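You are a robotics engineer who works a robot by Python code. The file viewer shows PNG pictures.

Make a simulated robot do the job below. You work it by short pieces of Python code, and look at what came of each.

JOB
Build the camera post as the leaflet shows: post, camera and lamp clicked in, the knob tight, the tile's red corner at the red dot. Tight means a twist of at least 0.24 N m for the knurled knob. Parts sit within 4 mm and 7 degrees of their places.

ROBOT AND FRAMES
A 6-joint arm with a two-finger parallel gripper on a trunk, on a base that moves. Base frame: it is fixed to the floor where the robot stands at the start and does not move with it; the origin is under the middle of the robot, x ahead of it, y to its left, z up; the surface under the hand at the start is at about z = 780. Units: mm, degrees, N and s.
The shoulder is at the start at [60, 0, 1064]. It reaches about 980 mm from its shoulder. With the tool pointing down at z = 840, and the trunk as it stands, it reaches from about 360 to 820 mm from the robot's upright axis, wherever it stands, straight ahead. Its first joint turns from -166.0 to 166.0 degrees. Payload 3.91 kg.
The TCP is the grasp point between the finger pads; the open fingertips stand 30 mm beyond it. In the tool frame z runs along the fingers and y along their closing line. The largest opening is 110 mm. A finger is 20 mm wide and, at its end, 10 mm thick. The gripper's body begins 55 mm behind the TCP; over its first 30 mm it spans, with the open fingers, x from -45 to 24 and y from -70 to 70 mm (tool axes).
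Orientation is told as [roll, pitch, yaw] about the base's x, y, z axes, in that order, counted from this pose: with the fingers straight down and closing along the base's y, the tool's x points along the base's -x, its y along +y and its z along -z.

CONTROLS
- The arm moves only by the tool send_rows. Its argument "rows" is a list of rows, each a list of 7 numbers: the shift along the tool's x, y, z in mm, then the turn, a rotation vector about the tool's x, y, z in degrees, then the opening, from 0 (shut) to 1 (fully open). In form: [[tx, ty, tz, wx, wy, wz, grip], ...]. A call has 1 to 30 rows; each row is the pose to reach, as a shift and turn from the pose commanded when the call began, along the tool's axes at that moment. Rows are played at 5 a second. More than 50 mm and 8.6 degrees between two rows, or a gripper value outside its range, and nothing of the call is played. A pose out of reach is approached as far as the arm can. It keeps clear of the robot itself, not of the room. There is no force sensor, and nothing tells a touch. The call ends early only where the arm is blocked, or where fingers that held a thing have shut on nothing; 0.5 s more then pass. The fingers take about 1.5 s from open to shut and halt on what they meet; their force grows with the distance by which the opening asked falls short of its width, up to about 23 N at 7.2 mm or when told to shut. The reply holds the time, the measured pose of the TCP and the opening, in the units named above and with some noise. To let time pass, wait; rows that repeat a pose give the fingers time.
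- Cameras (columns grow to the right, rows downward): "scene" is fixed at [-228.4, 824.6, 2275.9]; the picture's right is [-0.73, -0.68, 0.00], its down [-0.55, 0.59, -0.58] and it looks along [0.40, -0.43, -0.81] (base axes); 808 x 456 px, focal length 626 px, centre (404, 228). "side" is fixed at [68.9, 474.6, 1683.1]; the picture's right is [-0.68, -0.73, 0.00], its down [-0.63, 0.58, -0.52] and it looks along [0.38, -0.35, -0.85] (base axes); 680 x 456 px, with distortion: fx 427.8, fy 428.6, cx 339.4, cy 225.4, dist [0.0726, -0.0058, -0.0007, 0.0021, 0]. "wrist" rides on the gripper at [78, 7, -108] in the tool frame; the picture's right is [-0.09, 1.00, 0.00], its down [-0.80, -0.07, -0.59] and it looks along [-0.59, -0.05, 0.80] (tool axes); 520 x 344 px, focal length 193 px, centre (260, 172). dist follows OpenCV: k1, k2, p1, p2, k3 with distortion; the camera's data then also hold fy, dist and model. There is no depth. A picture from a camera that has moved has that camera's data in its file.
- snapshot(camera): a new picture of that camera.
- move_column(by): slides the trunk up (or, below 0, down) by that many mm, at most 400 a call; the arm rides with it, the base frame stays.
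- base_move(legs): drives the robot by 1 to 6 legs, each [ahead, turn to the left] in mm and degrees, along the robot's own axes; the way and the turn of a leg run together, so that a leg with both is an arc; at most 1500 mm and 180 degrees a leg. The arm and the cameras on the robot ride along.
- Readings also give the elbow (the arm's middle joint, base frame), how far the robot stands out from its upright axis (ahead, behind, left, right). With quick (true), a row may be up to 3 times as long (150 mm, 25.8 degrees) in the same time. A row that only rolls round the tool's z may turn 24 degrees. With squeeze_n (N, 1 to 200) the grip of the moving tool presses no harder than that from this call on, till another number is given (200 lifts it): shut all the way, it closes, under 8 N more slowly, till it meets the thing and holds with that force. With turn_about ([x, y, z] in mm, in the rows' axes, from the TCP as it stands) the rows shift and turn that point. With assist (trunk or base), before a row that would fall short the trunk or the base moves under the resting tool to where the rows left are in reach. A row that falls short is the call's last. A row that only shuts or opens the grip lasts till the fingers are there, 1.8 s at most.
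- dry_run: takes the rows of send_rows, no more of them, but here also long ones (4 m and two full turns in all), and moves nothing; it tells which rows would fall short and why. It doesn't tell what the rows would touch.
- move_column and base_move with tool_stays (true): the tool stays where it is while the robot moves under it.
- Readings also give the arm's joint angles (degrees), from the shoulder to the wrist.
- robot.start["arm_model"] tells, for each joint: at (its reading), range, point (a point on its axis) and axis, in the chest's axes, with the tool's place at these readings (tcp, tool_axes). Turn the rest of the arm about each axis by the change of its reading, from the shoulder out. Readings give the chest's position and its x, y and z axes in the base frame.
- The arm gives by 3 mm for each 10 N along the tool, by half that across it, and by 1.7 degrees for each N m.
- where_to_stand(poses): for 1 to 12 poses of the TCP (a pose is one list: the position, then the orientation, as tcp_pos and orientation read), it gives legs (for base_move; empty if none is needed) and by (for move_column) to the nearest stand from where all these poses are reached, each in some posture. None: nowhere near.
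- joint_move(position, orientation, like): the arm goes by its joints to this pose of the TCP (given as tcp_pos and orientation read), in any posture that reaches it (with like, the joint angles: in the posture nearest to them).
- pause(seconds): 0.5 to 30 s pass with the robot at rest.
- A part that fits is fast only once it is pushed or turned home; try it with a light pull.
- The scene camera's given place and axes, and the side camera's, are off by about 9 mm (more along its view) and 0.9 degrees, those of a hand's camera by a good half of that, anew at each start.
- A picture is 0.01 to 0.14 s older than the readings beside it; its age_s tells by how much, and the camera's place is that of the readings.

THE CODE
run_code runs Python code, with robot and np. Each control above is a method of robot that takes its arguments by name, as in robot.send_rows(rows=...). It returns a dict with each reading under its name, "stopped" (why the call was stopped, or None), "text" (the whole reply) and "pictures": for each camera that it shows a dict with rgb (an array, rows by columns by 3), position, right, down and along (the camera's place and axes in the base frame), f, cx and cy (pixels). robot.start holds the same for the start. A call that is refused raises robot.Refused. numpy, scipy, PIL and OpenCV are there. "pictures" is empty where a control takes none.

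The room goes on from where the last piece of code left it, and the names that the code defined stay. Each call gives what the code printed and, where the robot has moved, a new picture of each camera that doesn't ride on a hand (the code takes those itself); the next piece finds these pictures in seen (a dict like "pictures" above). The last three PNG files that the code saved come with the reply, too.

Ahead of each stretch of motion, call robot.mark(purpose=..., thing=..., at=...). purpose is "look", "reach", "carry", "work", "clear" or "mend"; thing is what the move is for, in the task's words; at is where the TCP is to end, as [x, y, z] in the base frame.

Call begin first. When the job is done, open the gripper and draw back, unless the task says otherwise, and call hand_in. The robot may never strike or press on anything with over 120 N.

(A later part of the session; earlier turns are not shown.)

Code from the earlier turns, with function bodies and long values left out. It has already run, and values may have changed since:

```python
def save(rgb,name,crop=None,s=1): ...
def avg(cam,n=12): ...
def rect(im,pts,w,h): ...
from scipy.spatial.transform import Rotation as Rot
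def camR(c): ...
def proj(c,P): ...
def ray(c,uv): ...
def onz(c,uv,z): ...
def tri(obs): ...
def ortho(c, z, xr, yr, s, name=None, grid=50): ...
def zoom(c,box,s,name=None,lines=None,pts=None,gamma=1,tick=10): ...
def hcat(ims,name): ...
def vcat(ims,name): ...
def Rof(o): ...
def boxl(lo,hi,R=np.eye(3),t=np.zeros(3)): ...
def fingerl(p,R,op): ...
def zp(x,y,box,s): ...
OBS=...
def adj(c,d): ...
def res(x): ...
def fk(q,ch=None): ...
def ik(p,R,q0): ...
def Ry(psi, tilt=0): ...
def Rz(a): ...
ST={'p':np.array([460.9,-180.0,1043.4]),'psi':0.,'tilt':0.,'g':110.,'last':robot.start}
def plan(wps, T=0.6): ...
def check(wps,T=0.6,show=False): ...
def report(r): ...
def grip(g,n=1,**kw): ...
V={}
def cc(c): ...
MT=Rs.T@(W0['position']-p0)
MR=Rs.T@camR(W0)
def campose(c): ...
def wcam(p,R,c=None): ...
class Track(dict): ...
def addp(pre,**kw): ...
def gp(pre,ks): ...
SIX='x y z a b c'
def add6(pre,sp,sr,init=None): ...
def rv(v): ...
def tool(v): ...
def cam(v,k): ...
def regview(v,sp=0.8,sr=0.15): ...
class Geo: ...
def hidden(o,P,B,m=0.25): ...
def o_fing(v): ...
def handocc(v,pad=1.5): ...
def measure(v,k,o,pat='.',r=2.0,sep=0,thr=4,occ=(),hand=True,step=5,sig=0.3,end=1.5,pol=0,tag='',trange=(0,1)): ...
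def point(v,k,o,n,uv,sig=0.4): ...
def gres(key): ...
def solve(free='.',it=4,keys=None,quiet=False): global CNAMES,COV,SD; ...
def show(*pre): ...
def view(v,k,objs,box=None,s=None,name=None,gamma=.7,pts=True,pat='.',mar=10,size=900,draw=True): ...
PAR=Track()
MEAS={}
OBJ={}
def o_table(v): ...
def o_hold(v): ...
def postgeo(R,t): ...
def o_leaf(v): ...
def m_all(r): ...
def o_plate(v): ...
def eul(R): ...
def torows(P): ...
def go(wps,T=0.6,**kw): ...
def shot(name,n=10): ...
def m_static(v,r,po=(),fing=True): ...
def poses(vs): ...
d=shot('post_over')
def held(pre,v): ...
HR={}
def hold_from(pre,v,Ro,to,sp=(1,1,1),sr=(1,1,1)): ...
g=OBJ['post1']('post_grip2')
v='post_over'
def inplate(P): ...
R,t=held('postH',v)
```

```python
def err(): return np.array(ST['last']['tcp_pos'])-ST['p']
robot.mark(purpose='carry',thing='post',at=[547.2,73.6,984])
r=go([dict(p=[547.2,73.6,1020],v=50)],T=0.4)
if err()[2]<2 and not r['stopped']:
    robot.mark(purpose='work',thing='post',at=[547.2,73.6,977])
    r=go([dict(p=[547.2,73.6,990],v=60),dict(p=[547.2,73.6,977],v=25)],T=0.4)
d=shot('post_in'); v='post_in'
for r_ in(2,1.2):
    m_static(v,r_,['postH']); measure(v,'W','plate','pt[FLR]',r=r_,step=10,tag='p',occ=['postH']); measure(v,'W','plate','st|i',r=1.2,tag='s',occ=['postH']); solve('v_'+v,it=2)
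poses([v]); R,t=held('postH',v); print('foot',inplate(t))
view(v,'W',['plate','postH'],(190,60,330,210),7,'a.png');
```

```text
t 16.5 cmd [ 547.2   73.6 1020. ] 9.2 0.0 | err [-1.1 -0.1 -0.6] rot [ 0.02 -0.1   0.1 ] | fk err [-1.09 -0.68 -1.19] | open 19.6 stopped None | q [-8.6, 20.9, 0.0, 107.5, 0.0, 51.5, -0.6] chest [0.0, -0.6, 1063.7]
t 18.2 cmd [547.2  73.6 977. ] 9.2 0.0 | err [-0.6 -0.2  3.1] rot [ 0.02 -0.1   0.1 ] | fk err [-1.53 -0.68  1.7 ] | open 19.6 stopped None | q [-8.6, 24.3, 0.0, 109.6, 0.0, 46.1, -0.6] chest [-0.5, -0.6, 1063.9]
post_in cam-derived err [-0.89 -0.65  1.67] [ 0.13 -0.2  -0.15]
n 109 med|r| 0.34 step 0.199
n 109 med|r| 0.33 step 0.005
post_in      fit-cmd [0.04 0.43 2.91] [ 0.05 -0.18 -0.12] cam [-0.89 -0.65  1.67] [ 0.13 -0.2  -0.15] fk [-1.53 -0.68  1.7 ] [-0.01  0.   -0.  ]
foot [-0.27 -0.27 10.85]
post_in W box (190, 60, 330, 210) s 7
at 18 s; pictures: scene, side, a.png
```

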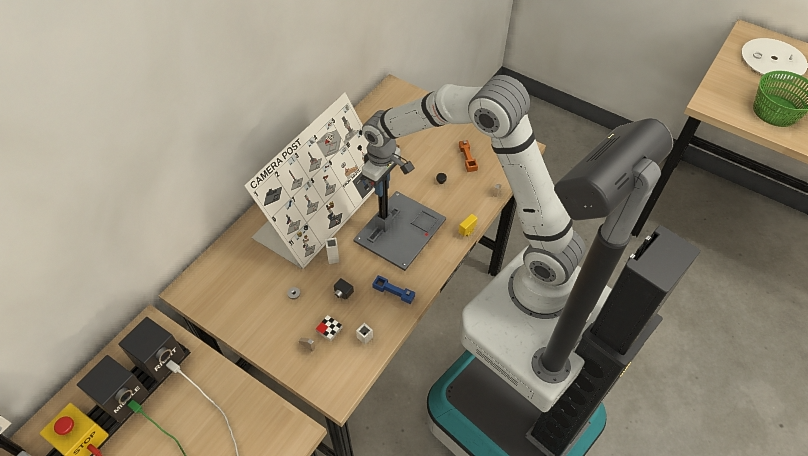

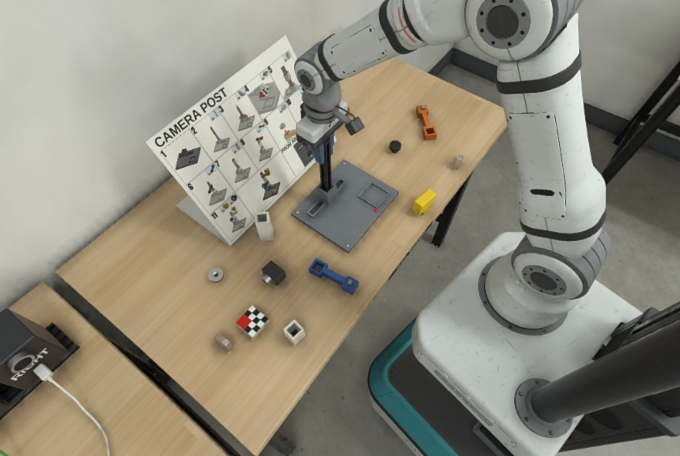

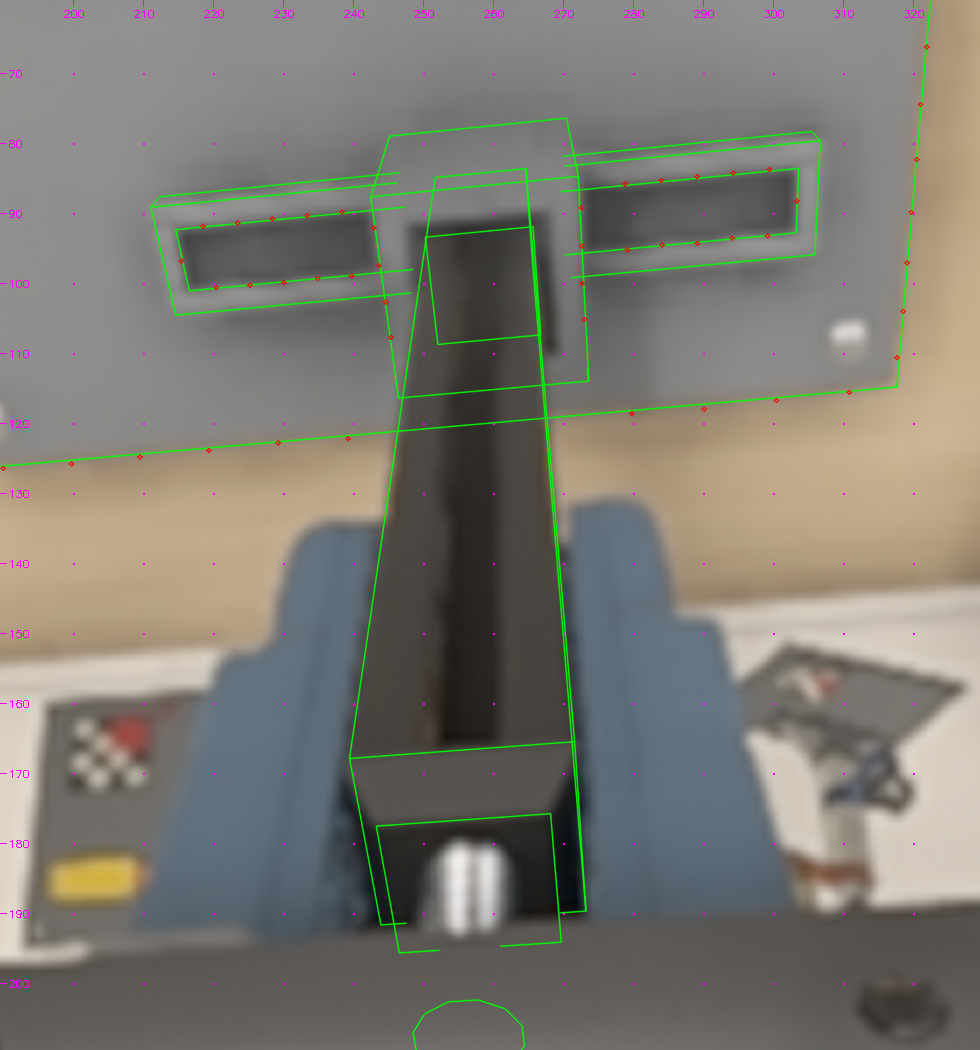

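```python
def loc_plate(v,occ,rs=(2,1.2)):
    for r_ in rs:
        m_static(v,r_,occ,fing=False); measure(v,'W','plate','pt[FLR]',r=r_,step=10,tag='p',occ=occ,sep=2.5); measure(v,'W','plate','st|i',r=1.2,tag='s',occ=occ); solve('v_'+v+r'\.',it=2,quiet=True)
    poses([v])
def topshift(v):
    measure(v,'W','postH','cN',r=4,step=5,tag='chk'); x=gres((v,'W','postH','chk'))*MEAS[(v,'W','postH','chk')]['sig']; MEAS.pop((v,'W','postH','chk')); return x.mean()
robot.mark(purpose='work',thing='post',at=[547.2,73.6,977])
r=go([dict(p=[547.2,73.6,971],v=15)],T=0.2)
d=shot('post_press'); v='post_press'; loc_plate(v,['postH']); R,t=held('postH',v); print('foot',inplate(t),topshift('post_in'),topshift(v))
```

```text
t 19.0 cmd [547.2  73.6 971. ] 9.2 0.0 | err [-0.4 -0.2  8.6] rot [ 0.05 -0.3   0.1 ] | fk err [-1.03 -0.03  7.84] | open 19.7 stopped None | q [-8.5, 24.4, 0.0, 109.6, 0.1, 45.8, -0.8] chest [-1.0, 0.5, 1064.9]
post_press cam-derived err [-0.94 -0.28  9.11] [ 0.27 -0.44 -0.08]
post_press   fit-cmd [0.06 0.32 8.63] [ 0.15 -0.45 -0.04] cam [-0.94 -0.28  9.11] [ 0.27 -0.44 -0.08] fk [-1.03 -0.03  7.84] [ 0.09 -0.19  0.03]
foot [ 0.66 -0.21 10.56] -0.9690944181289277 -0.5278502078493823
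at 19 s; pictures: scene, side
```

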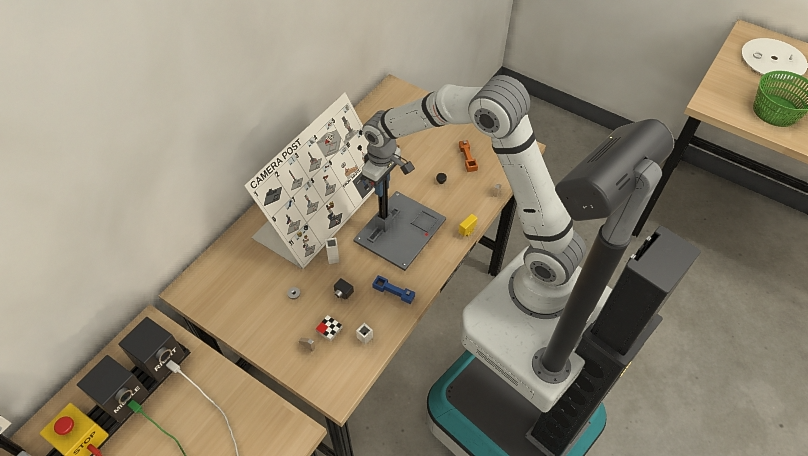

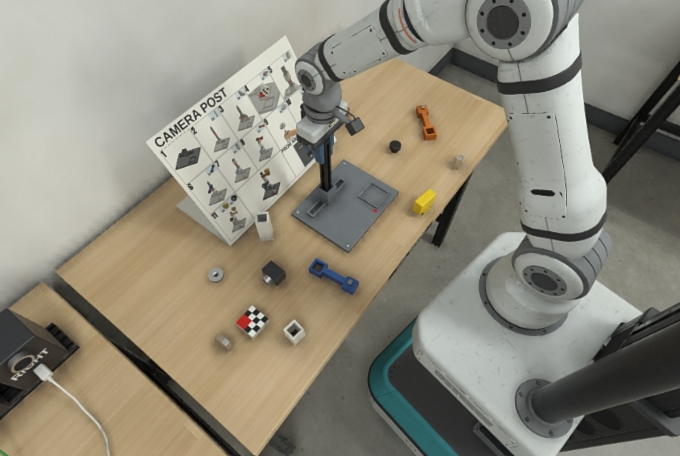

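```python
robot.mark(purpose='work',thing='post',at=[547.2,73.6,980])
r=go([dict(p=[547.2,73.6,983.5],v=25)],T=0.2)
d=shot('post_pull'); v='post_pull'; loc_plate(v,['postH']); R,t=held('postH',v); print('foot',inplate(t),topshift(v))
```

```text
t 20.2 cmd [547.2  73.6 983.5] 9.2 0.0 | err [-0.3 -0.6 -4.3] rot [-0.05 -0.31 -0.1 ] | fk err [-0.68  0.15 -3.67] | open 19.7 stopped None | q [-8.6, 24.0, 0.0, 110.0, 0.0, 45.7, -0.7] chest [1.5, 0.4, 1064.5]
post_pull cam-derived err [-1.09 -0.29 -3.53] [ 0.23 -0.42 -0.09]
post_pull    fit-cmd [ 0.05  0.33 -4.  ] [ 0.1  -0.44 -0.05] cam [-1.09 -0.29 -3.53] [ 0.23 -0.42 -0.09] fk [-0.68  0.15 -3.67] [ 0.04 -0.3   0.1 ]
foot [ 0.59 -0.35 10.43] -0.6471197130158397
at 20 s; pictures: scene, side
```

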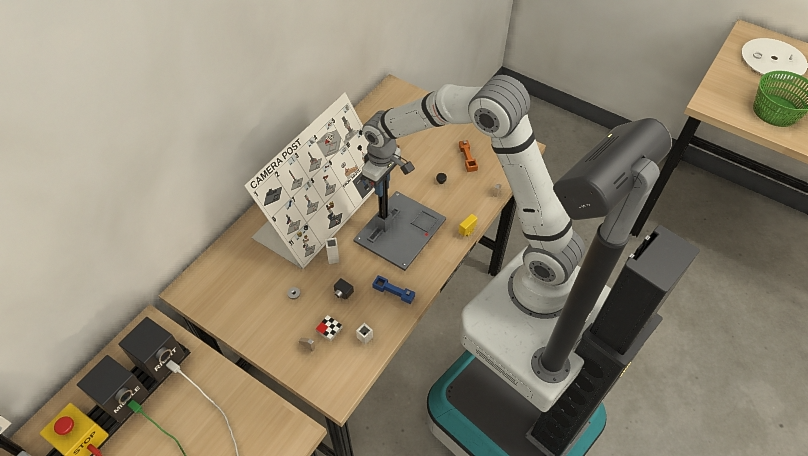

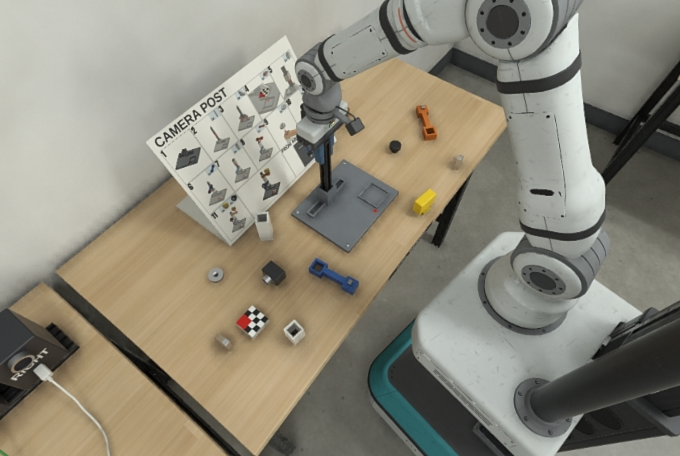

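```python
def zc(v,k,P,hw,s,gamma=1.0,stretch=False):
    c=cam(v,k); u=proj(c,np.array(P,float)).round().astype(int); box=(u[0]-hw,u[1]-hw,u[0]+hw,u[1]+hw); print(v,k,'box',[int(b) for b in box],'s',s)
    if stretch:
        c=dict(c); sub=c['rgb'][max(box[1],0):box[3],max(box[0],0):box[2]]; lo=np.percentile(sub,1,axis=(0,1)); hi=np.percentile(sub,99,axis=(0,1)); c['rgb']=(c['rgb']-lo)/(hi-lo)*215+20
    return zoom(c,box,s,gamma=gamma)
hcat([zc('start','S',[390,-255,800],15,16,1,1),zc('start','C',[390,-255,800],15,16,1,1),zc('start','W',[390,-260,800],20,12,1,1)],'a.png')
hcat([zc('start','S',[428,474,795],18,16,1,1),zc('start','C',[428,474,795],18,16,1,1)],'b.png')
zoom(V['post_over']['W'],(0,0,520,200),3,'c.png',tick=20,gamma=.8);
```

```text
start S box [442, 145, 472, 175] s 16
start C box [481, 173, 511, 203] s 16
start W box [182, 19, 222, 59] s 12
start S box [205, 321, 241, 357] s 16
start C box [289, 323, 325, 359] s 16
at 20 s; pictures: a.png, b.png, c.png
```

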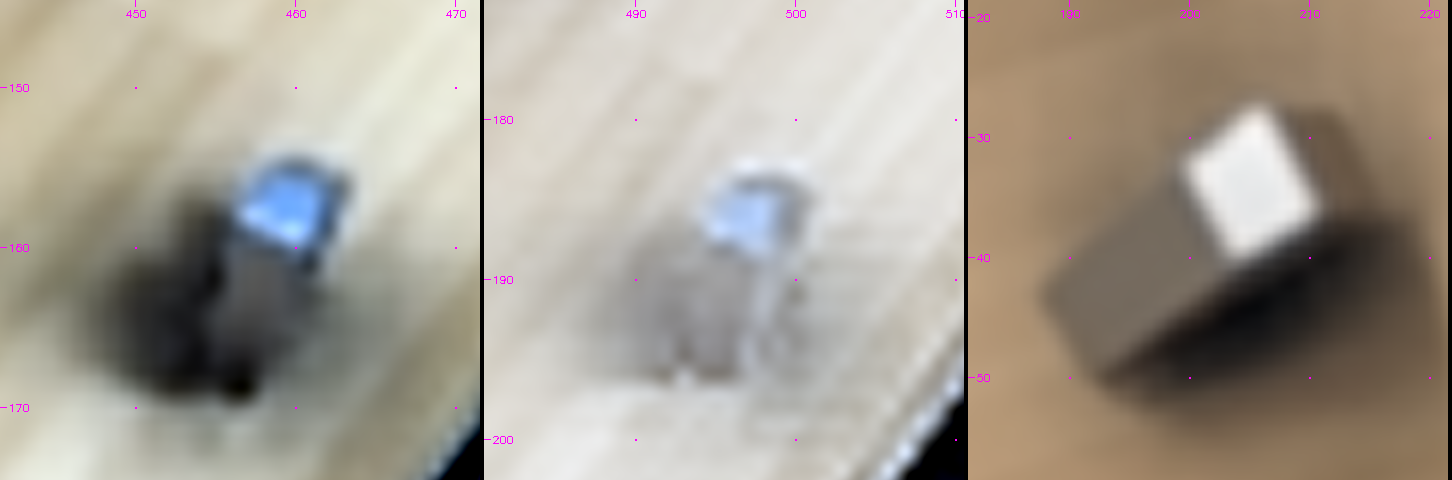

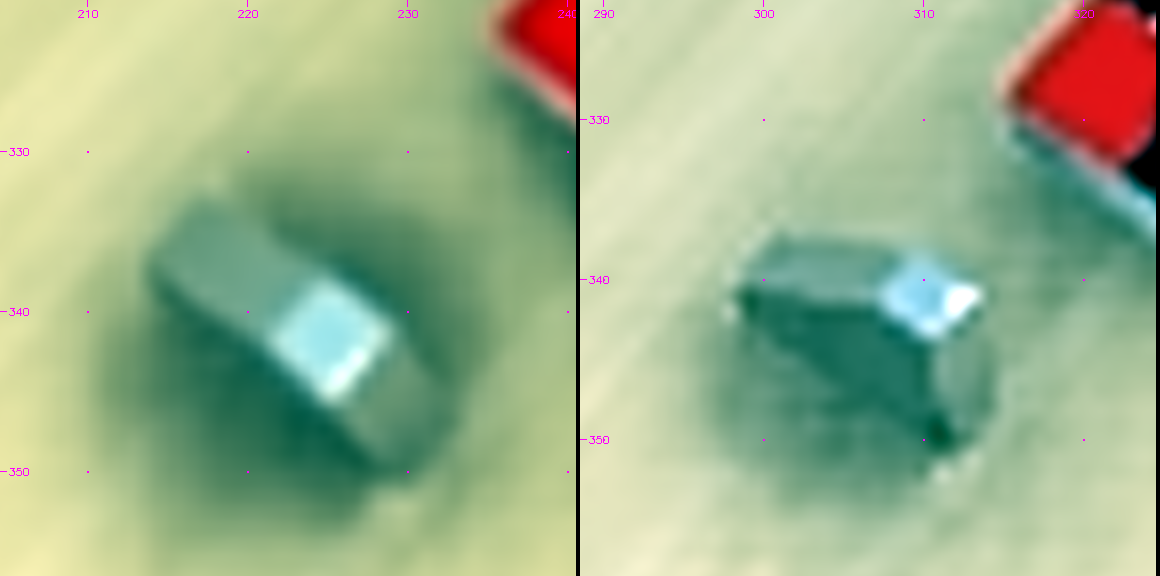

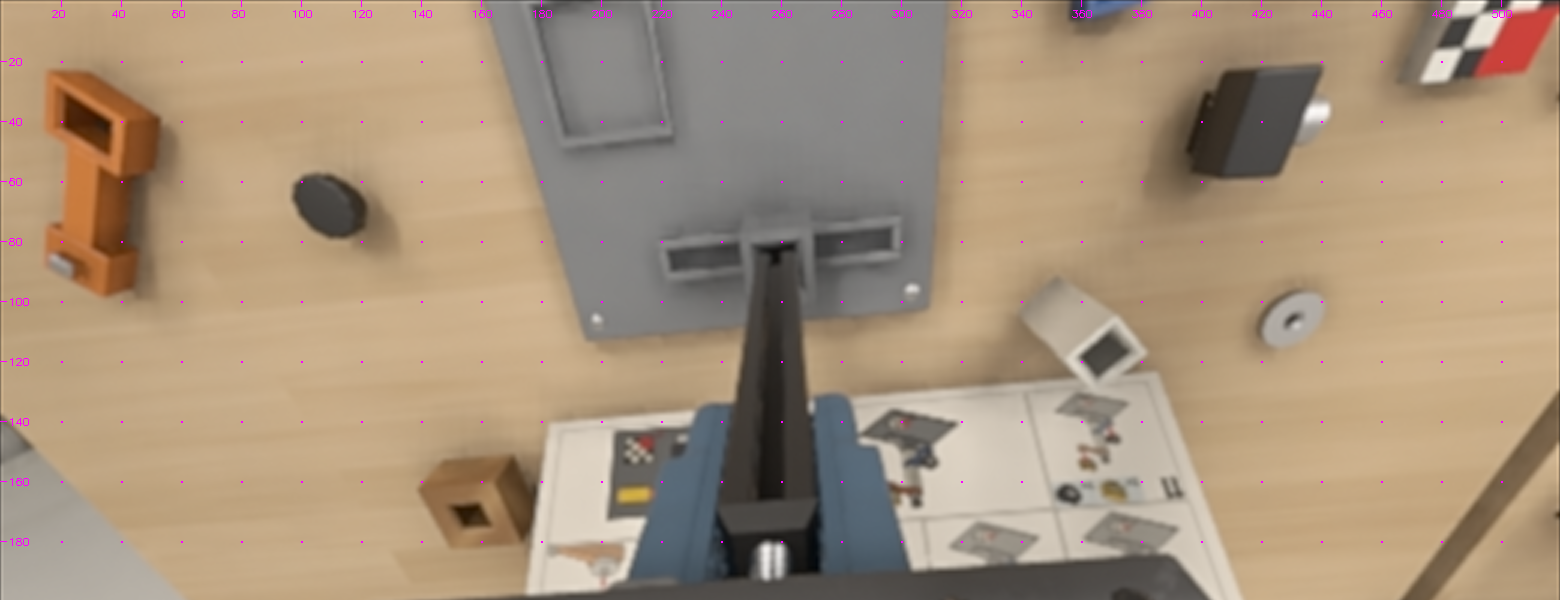

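```python
def ontable(pre): return rv([0,0,PAR[pre+'.yaw']]), np.r_[gp(pre,'x y'),PAR['T.z']]
addp('gus',L=(44,3),t=(12,2),H=(40,5),a=(12,3),h0=(6,5))
def gusgeo(R,t):
    L,th,H,a,h0=gp('gus','L t H a h0'); g=Geo(R,t); w=th/2; x0=-L/2; x1=L/2
    g.rect('t',x0,x0+a,-w,w,H); g.rect('b',x0,x1,-w,w,0)
    for n,y in(('R',-w),('L',w)):
        g.seg('vN'+n,[x0,y,0],[x0,y,H]); g.seg('vF'+n,[x1,y,0],[x1,y,h0]); g.seg('s'+n,[x0+a,y,H],[x1,y,h0]); g.pt('l'+n,[x1,y,h0])
    g.seg('lF',[x1,-w,h0],[x1,w,h0])
    for i in range(9): f=i/8; g.occ(x0,x0+a+(L-a)*f,-w,w,0,H+(h0-H)*f)
    return g
addp('gA',x=(428,8),y=(474,8),yaw=(9,10)); addp('gB',x=(392,8),y=(-268,8),yaw=(-65,10))
OBJ['gA']=lambda v:gusgeo(*ontable('gA')); OBJ['gB']=lambda v:gusgeo(*ontable('gB'))
def pts(v,k,o,box,s,off,sig=0.5,**kw):
    for n,(x,y) in kw.items(): point(v,k,o,n,zp(x-off,y,box,s),sig)
pts('start','W','gB',(182,19),12,968,tNR=(1263,102),tNL=(1322,210),tFL=(1233,265),tFR=(1181,157),bNR=(1335,107),bNL=(1383,212),lR=(1038,297),lL=(1095,380))
pts('start','S','gB',(442,145),16,0,tC=(295,205)); pts('start','C','gB',(481,173),16,484,tC=(760,215))
pts('start','S','gA',(205,321),16,0,tFR=(327,273),tNR=(393,332),tNL=(334,406),tFL=(268,346),bNR=(460,412),bNL=(405,487),lR=(205,193),lL=(143,266))
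pts('start','C','gA',(289,323),16,580,tFR=(925,252),tNR=(985,294),tNL=(933,340),tFL=(877,300),lR=(778,232),lL=(732,288),bNL=(945,455),bNR=(995,410))
solve('gus|gA|gB'); show('gus','gA','gB')
hcat([zc('start','S',[422,403,790],24,14),zc('start','C',[422,403,790],20,16)],'a.png')
hcat([zc('start','S',[338,352,800],18,16),zc('start','C',[338,352,800],16,18)],'b.png')
hcat([zc('start','S',[380,205,790],32,12,.7),zc('start','C',[380,205,790],28,13,.7)],'c.png');
```

```text
n 52 med|r| 0.37 step 0.001
gus L=45.19(1.11) t=11.32(0.34) H=40.45(1.13) a=11.77(0.51) h0=7.43(2.87)
gA x=426.75(0.69) y=477.30(0.32) yaw=9.09(0.97)
gB x=389.96(0.26) y=-263.82(0.58) yaw=-69.15(0.74)
start S box [229, 295, 277, 343] s 14
start C box [309, 305, 349, 345] s 16
start S box [278, 311, 314, 347] s 16
start C box [349, 315, 381, 347] s 18
start S box [301, 242, 365, 306] s 12
start C box [365, 259, 421, 315] s 13
at 20 s; pictures: a.png, b.png, c.png
```

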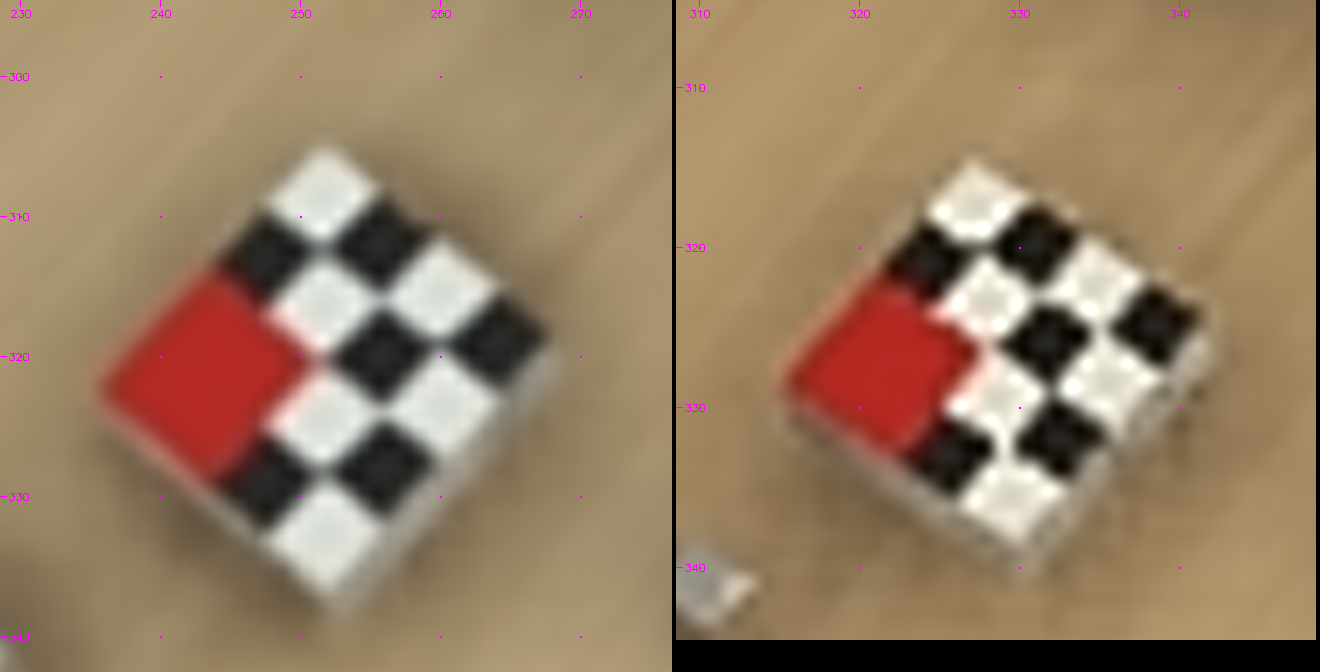

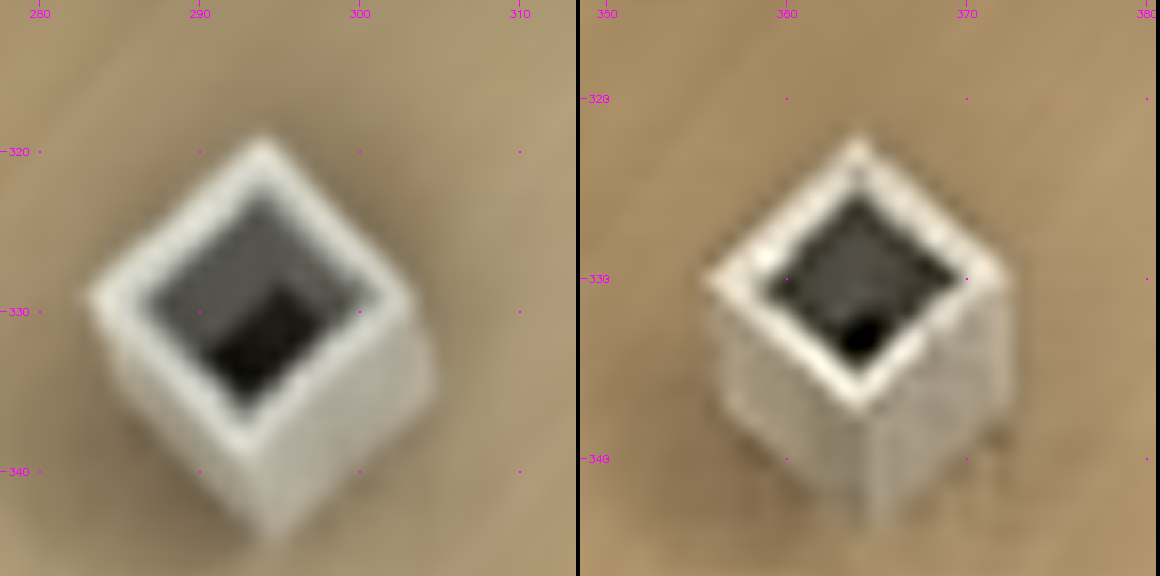

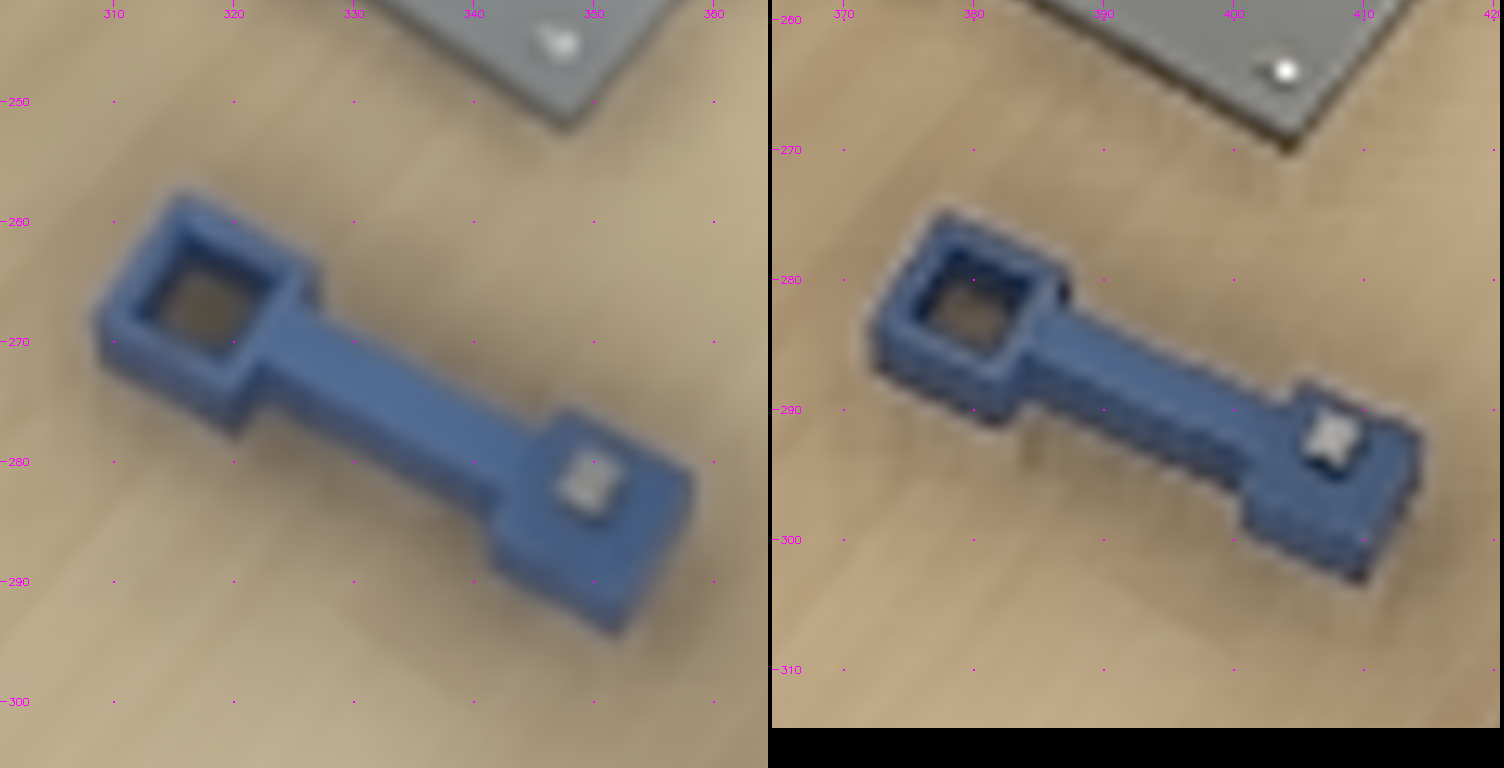

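```python
addp('tile',a=(25,1),h=(12,3)); addp('t0',x=(422,6),y=(403,6),yaw=(7,6))
def tilegeo(R,t):
    a,h=gp('tile','a h'); g=Geo(R,t); g.box('b',-a,a,-a,a,0,h); q=a/2
    for i in(-1,0,1):
        for j in(-2,-1,0,1):
            if i==1 and j>=0: continue
            g.seg('cx%d%d'%(i,j),[i*q,j*q,h],[i*q,j*q+q,h]); g.seg('cy%d%d'%(i,j),[j*q,i*q,h],[j*q+q,i*q,h])
    return g
OBJ['t0']=lambda v:tilegeo(*ontable('t0'))
addp('sp',a=(16,1),i=(10.5,1),c=(2.5,1),h1=(35,5),h2=(80,8)); addp('s1',x=(338,6),y=(353,6),yaw=(0,6)); addp('s2',x=(574,8),y=(248,8),yaw=(-40,10))
def spgeo(R,t,hn):
    a,i,c,h=gp('sp','a i c '+hn); g=Geo(R,t); g.box('b',-a,a,-a,a,0,h,occ=False); g.rect('h',-i,i,-i,i,h-c); tube(g,a,i,c,h); return g
def tube(g,a,i,c,h):
    for sg in(1,-1):
        for ii,hh in((i,h-c),(i+c,h)):
            p,q=sorted([sg*ii,sg*a]); g.occ(p,q,-a,a,0,hh); g.occ(-a,a,p,q,0,hh)
OBJ['s1']=lambda v:spgeo(*ontable('s1'),'h1'); OBJ['s2']=lambda v:spgeo(*ontable('s2'),'h2')
for n in('blu','ora'): addp(n,a=(17,1.5),i=(10.5,1),c=(2,1),h=(20,3),L=(85,8),w=(8,2),hs=(16,3),pa=(15,4),pw=(16,4),hp=(16,3),ga=(4,1.5),gw=(4.5,1.5),gh=(7,3),go=(0,.3))
def armgeo(R,t,n):
    a,i,c,h,L,w,hs,pa,pw,hp,ga,gw,gh,go_=gp(n,'a i c h L w hs pa pw hp ga gw gh go'); g=Geo(R,t); g.box('b',-a,a,-a,a,0,h,occ=False); g.rect('h',-i,i,-i,i,h-c); tube(g,a,i,c,h)
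    g.box('s',a,L-pa,-w,w,0,hs); g.box('p',L-pa,L+pa,-pw,pw,0,hp); g.box('g',L+go_-ga,L+go_+ga,-gw,gw,hp,hp+gh)
    for e in('stF','sbF','sbN','svFL','svFR','svNL','svNR'): g.E.pop(e)
    return g
addp('b0',x=(421,8),y=(217,8),yaw=(198,8)); addp('o0',x=(511,8),y=(-284,8),yaw=(-35,8))
OBJ['b0']=lambda v:armgeo(*ontable('b0'),'blu'); OBJ['o0']=lambda v:armgeo(*ontable('o0'),'ora')
addp('wa',r=(17,2),i=(5,1.5),h=(6,3)); addp('w0',x=(568,8),y=(400,8),yaw=(0,0))
def wageo(R,t):
    r,i,h=gp('wa','r i h'); g=Geo(R,t); g.circ('t',0,0,h,r); g.circ('b',0,0,0,r); g.circ('i',0,0,h,i,12); cyl(g,r,0,h); return g
def cyl(g,r,z0,z1):
    for a in(15,30,45,60,75): x,y=r*np.cos(np.radians(a)),r*np.sin(np.radians(a)); g.occ(-x,x,-y,y,z0,z1)
OBJ['w0']=lambda v:wageo(*ontable('w0'))
addp('kn',r=(15.5,2),h=(24,4),t=(12,3),r2=(8,2)); addp('k0',x=(540,5),y=(-175,5),yaw=(0,0))
def kngeo(R,t):
    r,h,th,r2=gp('kn','r h t r2'); g=Geo(R,t); g.circ('t',0,0,h,r); g.circ('m',0,0,h-th,r); g.circ('b',0,0,0,r2,12); cyl(g,r,h-th,h); cyl(g,r2,0,h); return g
OBJ['k0']=lambda v:kngeo(*ontable('k0'))
pts('start','S','t0',(229,295),14,0,btFL=(92,390),btFR=(324,140),btNR=(555,336),btNL=(328,592))
pts('start','S','s1',(278,311),16,0,btFL=(80,295),btFR=(262,130),btNR=(420,296),btNL=(243,466),bbNL=(275,548),bbNR=(440,388))
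pts('start','S','b0',(301,242),12,0,btNR=(181,185),btNL=(92,320),btFR=(320,262),bbFL=(237,440),gtC=(591,480),ptFR=(696,476),pbFL=(617,640),ptNR=(565,406))
pts('post_over','W','s2',(140,20),6,0,btNR=(1292,596),btNL=(1396,509),btFR=(1345,660),bbNR=(1197,510),bbNL=(1280,430),sig=5) 
w=cam('post_over','W'); Q=np.array([onz(w,zp(x,y,(140,20),6),781.5+80) for x,y in[(1292,596),(1396,509),(1345,660)]]); print(Q,[onz(w,zp(x,y,(140,20),6),781.5) for x,y in[(1197,510),(1280,430)]])
point('start','W','o0','hC',OBS['oh']['W'],1); point('start','S','o0','hC',OBS['oh']['S'],1); point('drop','W','o0','gtC',(96,36.5),1); point('post_over','W','o0','gtC',(19.5,88),1)
point('post_over','W','w0','tC',(430.5,106),1); point('start','S','w0','tC',zp(155,508,(190,190),6),1)
solve('t0|tile|s1|s2|sp|b0|blu|o0|ora|w0'); show('t0','tile','s1','s2','sp','b0','blu','o0','ora','w0')
view('post_over','W',['t0','s2','o0','w0','k0','b0'],(0,0,520,150),3,'a.png')
view('drop','S',['t0','s1','s2','o0','w0','k0','b0','gA','gB'],(190,90,480,365),5,'b.png');
```

```text
[[574.68 226.81 861.5 ]
 [550.8  244.63 861.5 ]
 [591.29 247.61 861.5 ]] [array([577.29, 228.79, 781.5 ]), array([551.7 , 246.58, 781.5 ])]
n 58 med|r| 0.35 step 0.759
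t0 x=419.44(1.29) y=407.08(0.56) yaw=8.14(0.87)
tile a=25.05(0.37) h=11.68(2.93)
s1 x=335.36(0.73) y=358.41(0.49) yaw=1.45(1.15)
s2 x=579.16(3.87) y=240.38(4.36) yaw=-13.02(7.75)
sp a=15.41(0.31) i=10.50(1.00) c=2.50(1.00) h1=37.37(2.55) h2=79.30(6.69)
b0 x=415.40(1.47) y=219.50(1.27) yaw=195.45(1.08)
blu a=4.17(0.55) i=10.50(1.00) c=2.00(1.00) h=25.83(2.74) L=85.24(1.37) w=8.00(2.00) hs=16.00(3.00) pa=14.14(0.71) pw=-13.13(0.92) hp=19.43(2.73) ga=4.00(1.50) gw=4.50(1.50) gh=7.80(2.27) go=-0.03(0.29)
o0 x=509.67(1.84) y=-283.66(2.00) yaw=-35.69(1.78)
ora a=17.00(1.50) i=10.50(1.00) c=2.01(0.99) h=19.92(2.69) L=85.71(3.20) w=8.00(2.00) hs=16.00(3.00) pa=15.00(4.00) pw=16.00(4.00) hp=17.59(2.68) ga=4.00(1.50) gw=4.50(1.50) gh=8.59(2.68) go=0.00(0.30)
w0 x=566.58(1.40) y=399.71(1.48) yaw=0.00(0.00)
post_over W box (0, 0, 520, 150) s 3
drop S box (190, 90, 480, 365) s 5
at 20 s; pictures: a.png, b.png
```

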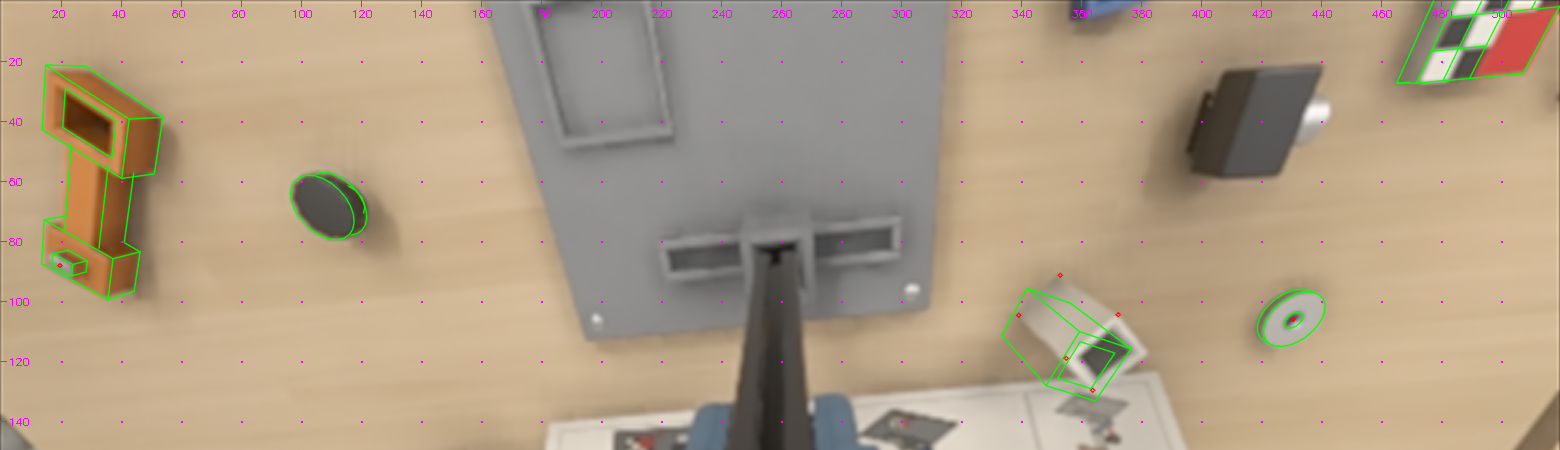

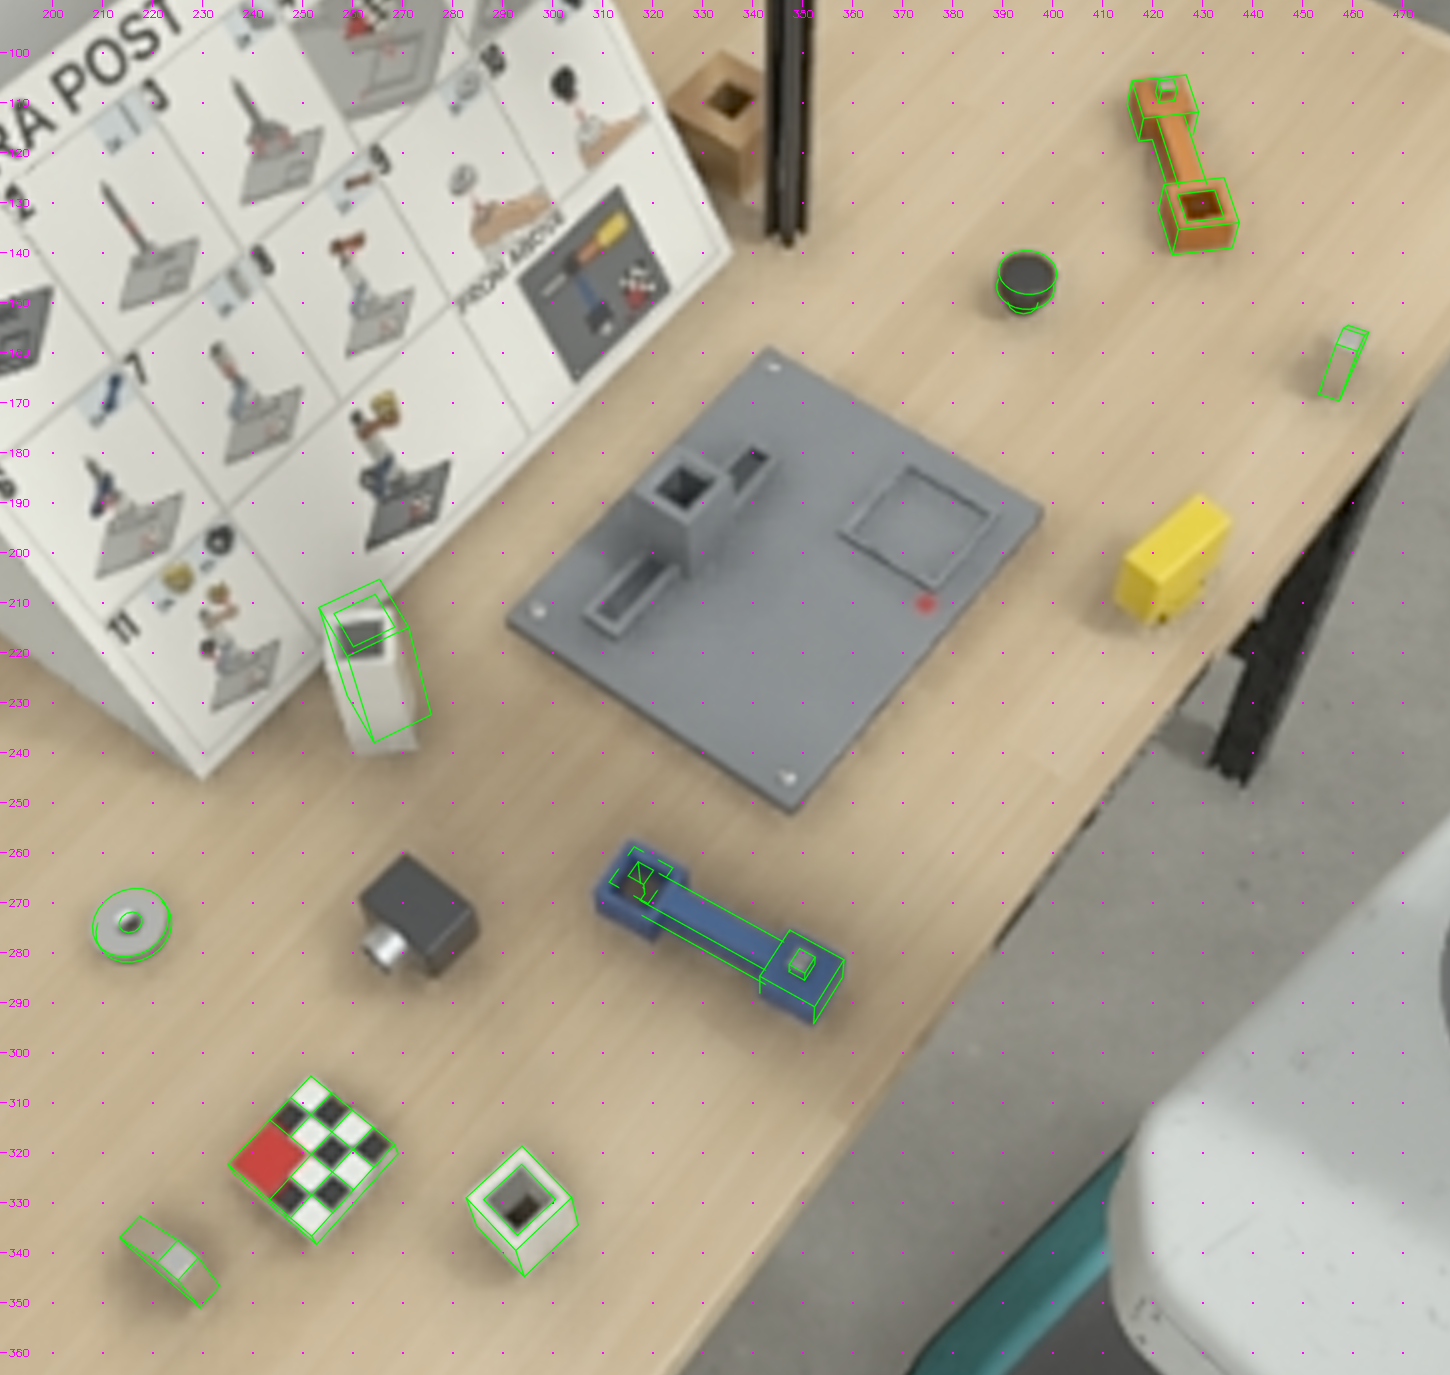

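```python
def drop_meas(o,v=None,ptonly=False):
    for key in list(MEAS):
        if key[2]==o and (v is None or key[0]==v) and (not ptonly or 'pt' in MEAS[key]): MEAS.pop(key)
drop_meas('b0');drop_meas('s2')
addp('blu',a=(17,1.5),i=(10.5,1),c=(2,1),h=(20,3),L=(85,8),w=(8,2),hs=(16,3),pa=(15,4),pw=(16,4),hp=(16,3),ga=(4,1.5),gw=(4.5,1.5),gh=(7,3),go=(0,.3))
pts('start','S','b0',(301,242),12,0,btNL=(181,185),btNR=(92,320),btFL=(320,262),bbFR=(237,440),gtC=(591,480),ptFL=(696,476),pbFR=(617,640),ptNL=(565,406))
addp('s2',x=(571.5,5),y=(247,5),yaw=(-37,6)); solve('b0|blu')
WV=['start','drop','post_over','post_in']
def m_parts(v,k,r,objs,occ=()):
    for o in objs:
        if o[0]=='t': measure(v,k,o,'c',r=r,end=1.3,sig=.2,tag='c',occ=occ); measure(v,k,o,'bt[FR]' if k!='W' else 'b',r=r,sep=2.5,thr=10,sig=.5,occ=occ)
        elif o[0]=='w': measure(v,k,o,'t|b',r=r,sep=2.0,thr=6,sig=.5,occ=occ)
        elif o[0]=='k': measure(v,k,o,'.',r=r,sep=0,thr=15,sig=.5,occ=occ)
        else: measure(v,k,o,'.',r=r,sep=2.0,thr=7,sig=.35,occ=occ)
for r_ in(1.8,1.2):
    for v,k in [(v,'W') for v in WV]+[('drop','S'),('drop','C')]: m_parts(v,k,r_,['t0','s1','s2','b0','o0','w0','k0'])
    m_parts('start','W',r_,['gB'])
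    for o in('t0','s1','b0','o0','w0'): 
        if r_<1.5: drop_meas(o,ptonly=True)
    solve(it=3)
show('W','S','C','T','P','t0','tile','s1','s2','sp','b0','blu','o0','ora','w0','wa','k0','kn','gus','gA','gB','post')
view('post_over','W',['t0','s2','o0','w0','k0','b0'],(0,0,520,150),3,'a.png',pts=False)
view('drop','S',['t0','s1','s2','o0','w0','k0','b0','gA','gB'],(190,200,370,365),7,'b.png');
```

```text
n 16 med|r| 0.21 step 0.0
n 2454 med|r| 0.25 step 0.061
n 2425 med|r| 0.25 step 0.049
W x=2.43(0.17) y=4.66(0.26) z=-2.21(0.60) a=0.06(0.07) b=-0.28(0.06) c=0.15(0.04)
S x=-0.79(1.51) y=3.01(1.68) z=-5.16(1.73) a=-0.01(0.09) b=0.11(0.08) c=0.71(0.06)
C x=-2.53(2.74) y=12.59(3.02) z=11.16(2.96) a=0.36(0.09) b=0.27(0.09) c=-0.39(0.07)
T z=780.96(0.66) yaw=9.45(0.13) x=400.13(19.88) y=-525.80(3.48) d=610.00(30.00) w=1090.00(60.00)
P x=545.02(0.42) y=73.31(0.33) yaw=9.24(0.07) t=10.02(0.33) x0=-135.00(4.00) x1=45.31(0.18) y0=-129.74(0.25) y1=89.88(0.20) h=61.30(0.33) so=18.14(0.06) si=9.72(0.11) gl=68.00(4.00) gw=11.00(2.00) gh=9.27(0.38) gil=63.86(0.18) giw=6.30(0.05) fx=-88.00(4.00) fy=-80.00(4.00) fo=29.50(2.00) fi=26.00(2.00) fh=4.00(2.00) dx=-119.33(0.30) dy=-42.95(0.28) hc=3.34(0.30)
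t0 x=419.09(0.69) y=406.76(0.77) yaw=8.23(0.30)
tile a=24.72(0.14) h=14.57(0.39)
s1 x=335.53(0.79) y=358.15(0.79) yaw=0.58(1.48)
s2 x=572.27(0.50) y=247.98(0.54) yaw=-36.52(0.39)
sp a=15.19(0.07) i=9.78(0.10) c=1.98(0.22) h1=38.86(1.27) h2=79.04(0.29)
b0 x=414.68(0.68) y=220.18(0.58) yaw=196.38(0.37)
blu a=16.09(0.26) i=10.39(0.57) c=2.10(0.94) h=20.98(0.50) L=84.32(3.71) w=6.88(0.22) hs=19.72(0.82) pa=15.17(3.59) pw=15.07(0.39) hp=17.27(1.36) ga=4.00(1.50) gw=4.50(1.50) gh=7.00(3.00) go=0.00(0.30)
o0 x=509.99(0.51) y=-283.78(0.58) yaw=-35.10(0.20)
ora a=16.13(0.11) i=9.96(0.15) c=1.90(0.28) h=21.25(0.33) L=84.60(0.37) w=6.69(0.11) hs=20.60(0.32) pa=14.62(0.18) pw=14.36(0.14) hp=20.12(0.43) ga=4.68(0.32) gw=5.07(0.21) gh=8.52(0.40) go=0.21(0.24)
w0 x=566.56(0.65) y=399.56(0.82) yaw=0.00(0.00)
wa r=17.05(0.16) i=5.00(1.50) h=7.04(0.33)
k0 x=539.90(0.44) y=-174.91(0.42) yaw=0.00(0.00)
kn r=15.70(0.09) h=22.87(0.41) t=9.59(0.48) r2=8.60(0.32)
gus L=45.31(1.04) t=11.33(0.28) H=40.92(1.11) a=11.84(0.42) h0=7.92(2.86)
gA x=427.04(1.00) y=476.45(0.92) yaw=9.04(0.96)
gB x=389.93(0.62) y=-263.74(0.77) yaw=-69.54(0.66)
post a=9.44(0.05) l=208.56(0.67) c=6.40(0.29) b=7.07(0.11) s=17.13(0.56) r=4.00(0.50)
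post_over W box (0, 0, 520, 150) s 3
drop S box (190, 200, 370, 365) s 7
at 20 s; pictures: a.png, b.png
```

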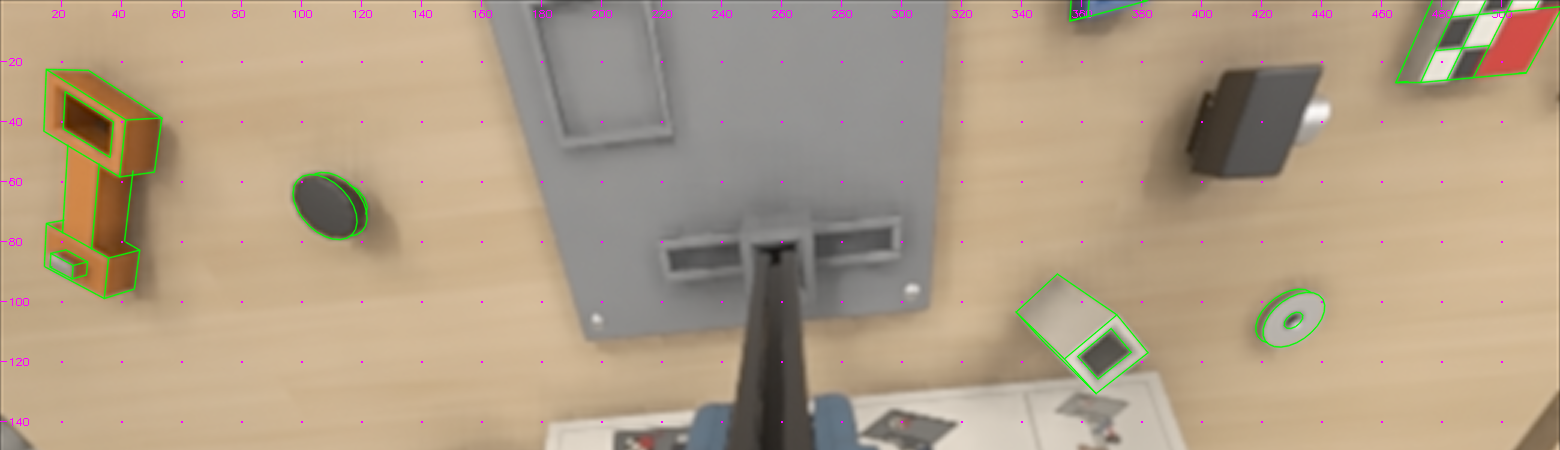

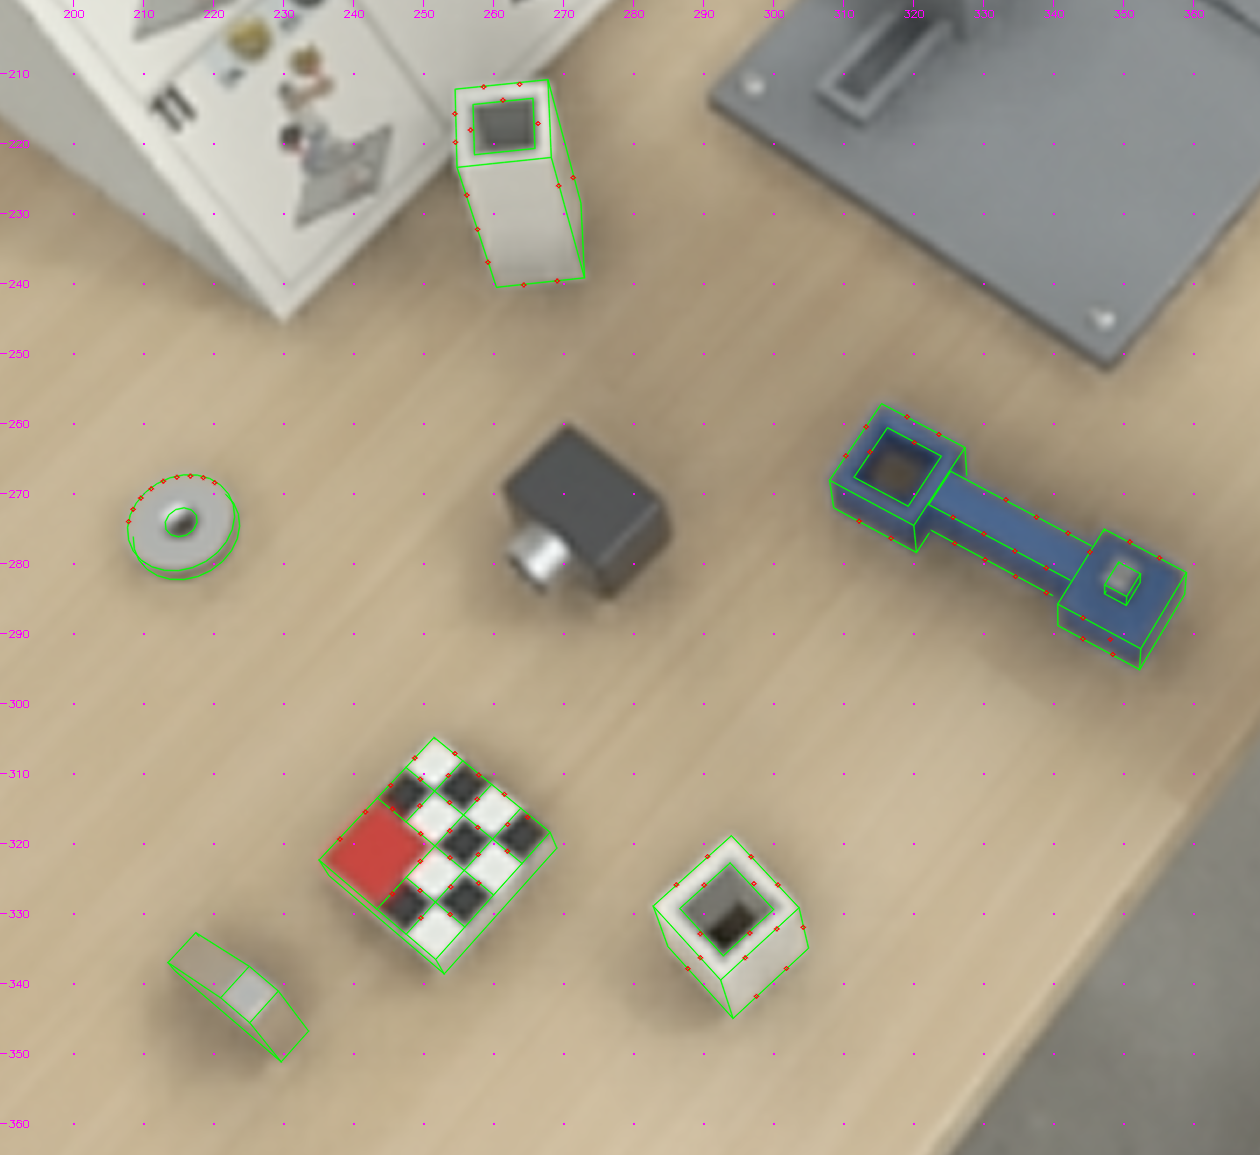

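```python
def o_hand(v):
    p,R=tool(v); g=Geo(R,p); g.box('b',-45,24,-62,62,-102,-55); g.box('d',-58,-45,-20,20,-105,-70); g.circ('f',0,0,-110,40); g.circ('f2',0,0,-160,44); g.circ('f3',0,0,-205,48)
    h=Geo(R@MR,p+R@MT); h.box('c',-17,17,-17,17,-26,0); g.E.update(h.E); return g
OBJ['hand']=o_hand
hcat([view('start','S',['hand'],size=750),view('post_over','S',['hand'],size=750)],'a.png')
hcat([view('post_pre','C',['hand'],size=750),view('post_over','C',['hand'],size=750)],'b.png');
```

```text
start S box [393, 0, 507, 95] s 6
post_over S box [269, 5, 382, 140] s 5
post_pre C box [347, 2, 430, 96] s 7
post_over C box [340, 84, 429, 182] s 7
at 20 s; pictures: a.png, b.png
```

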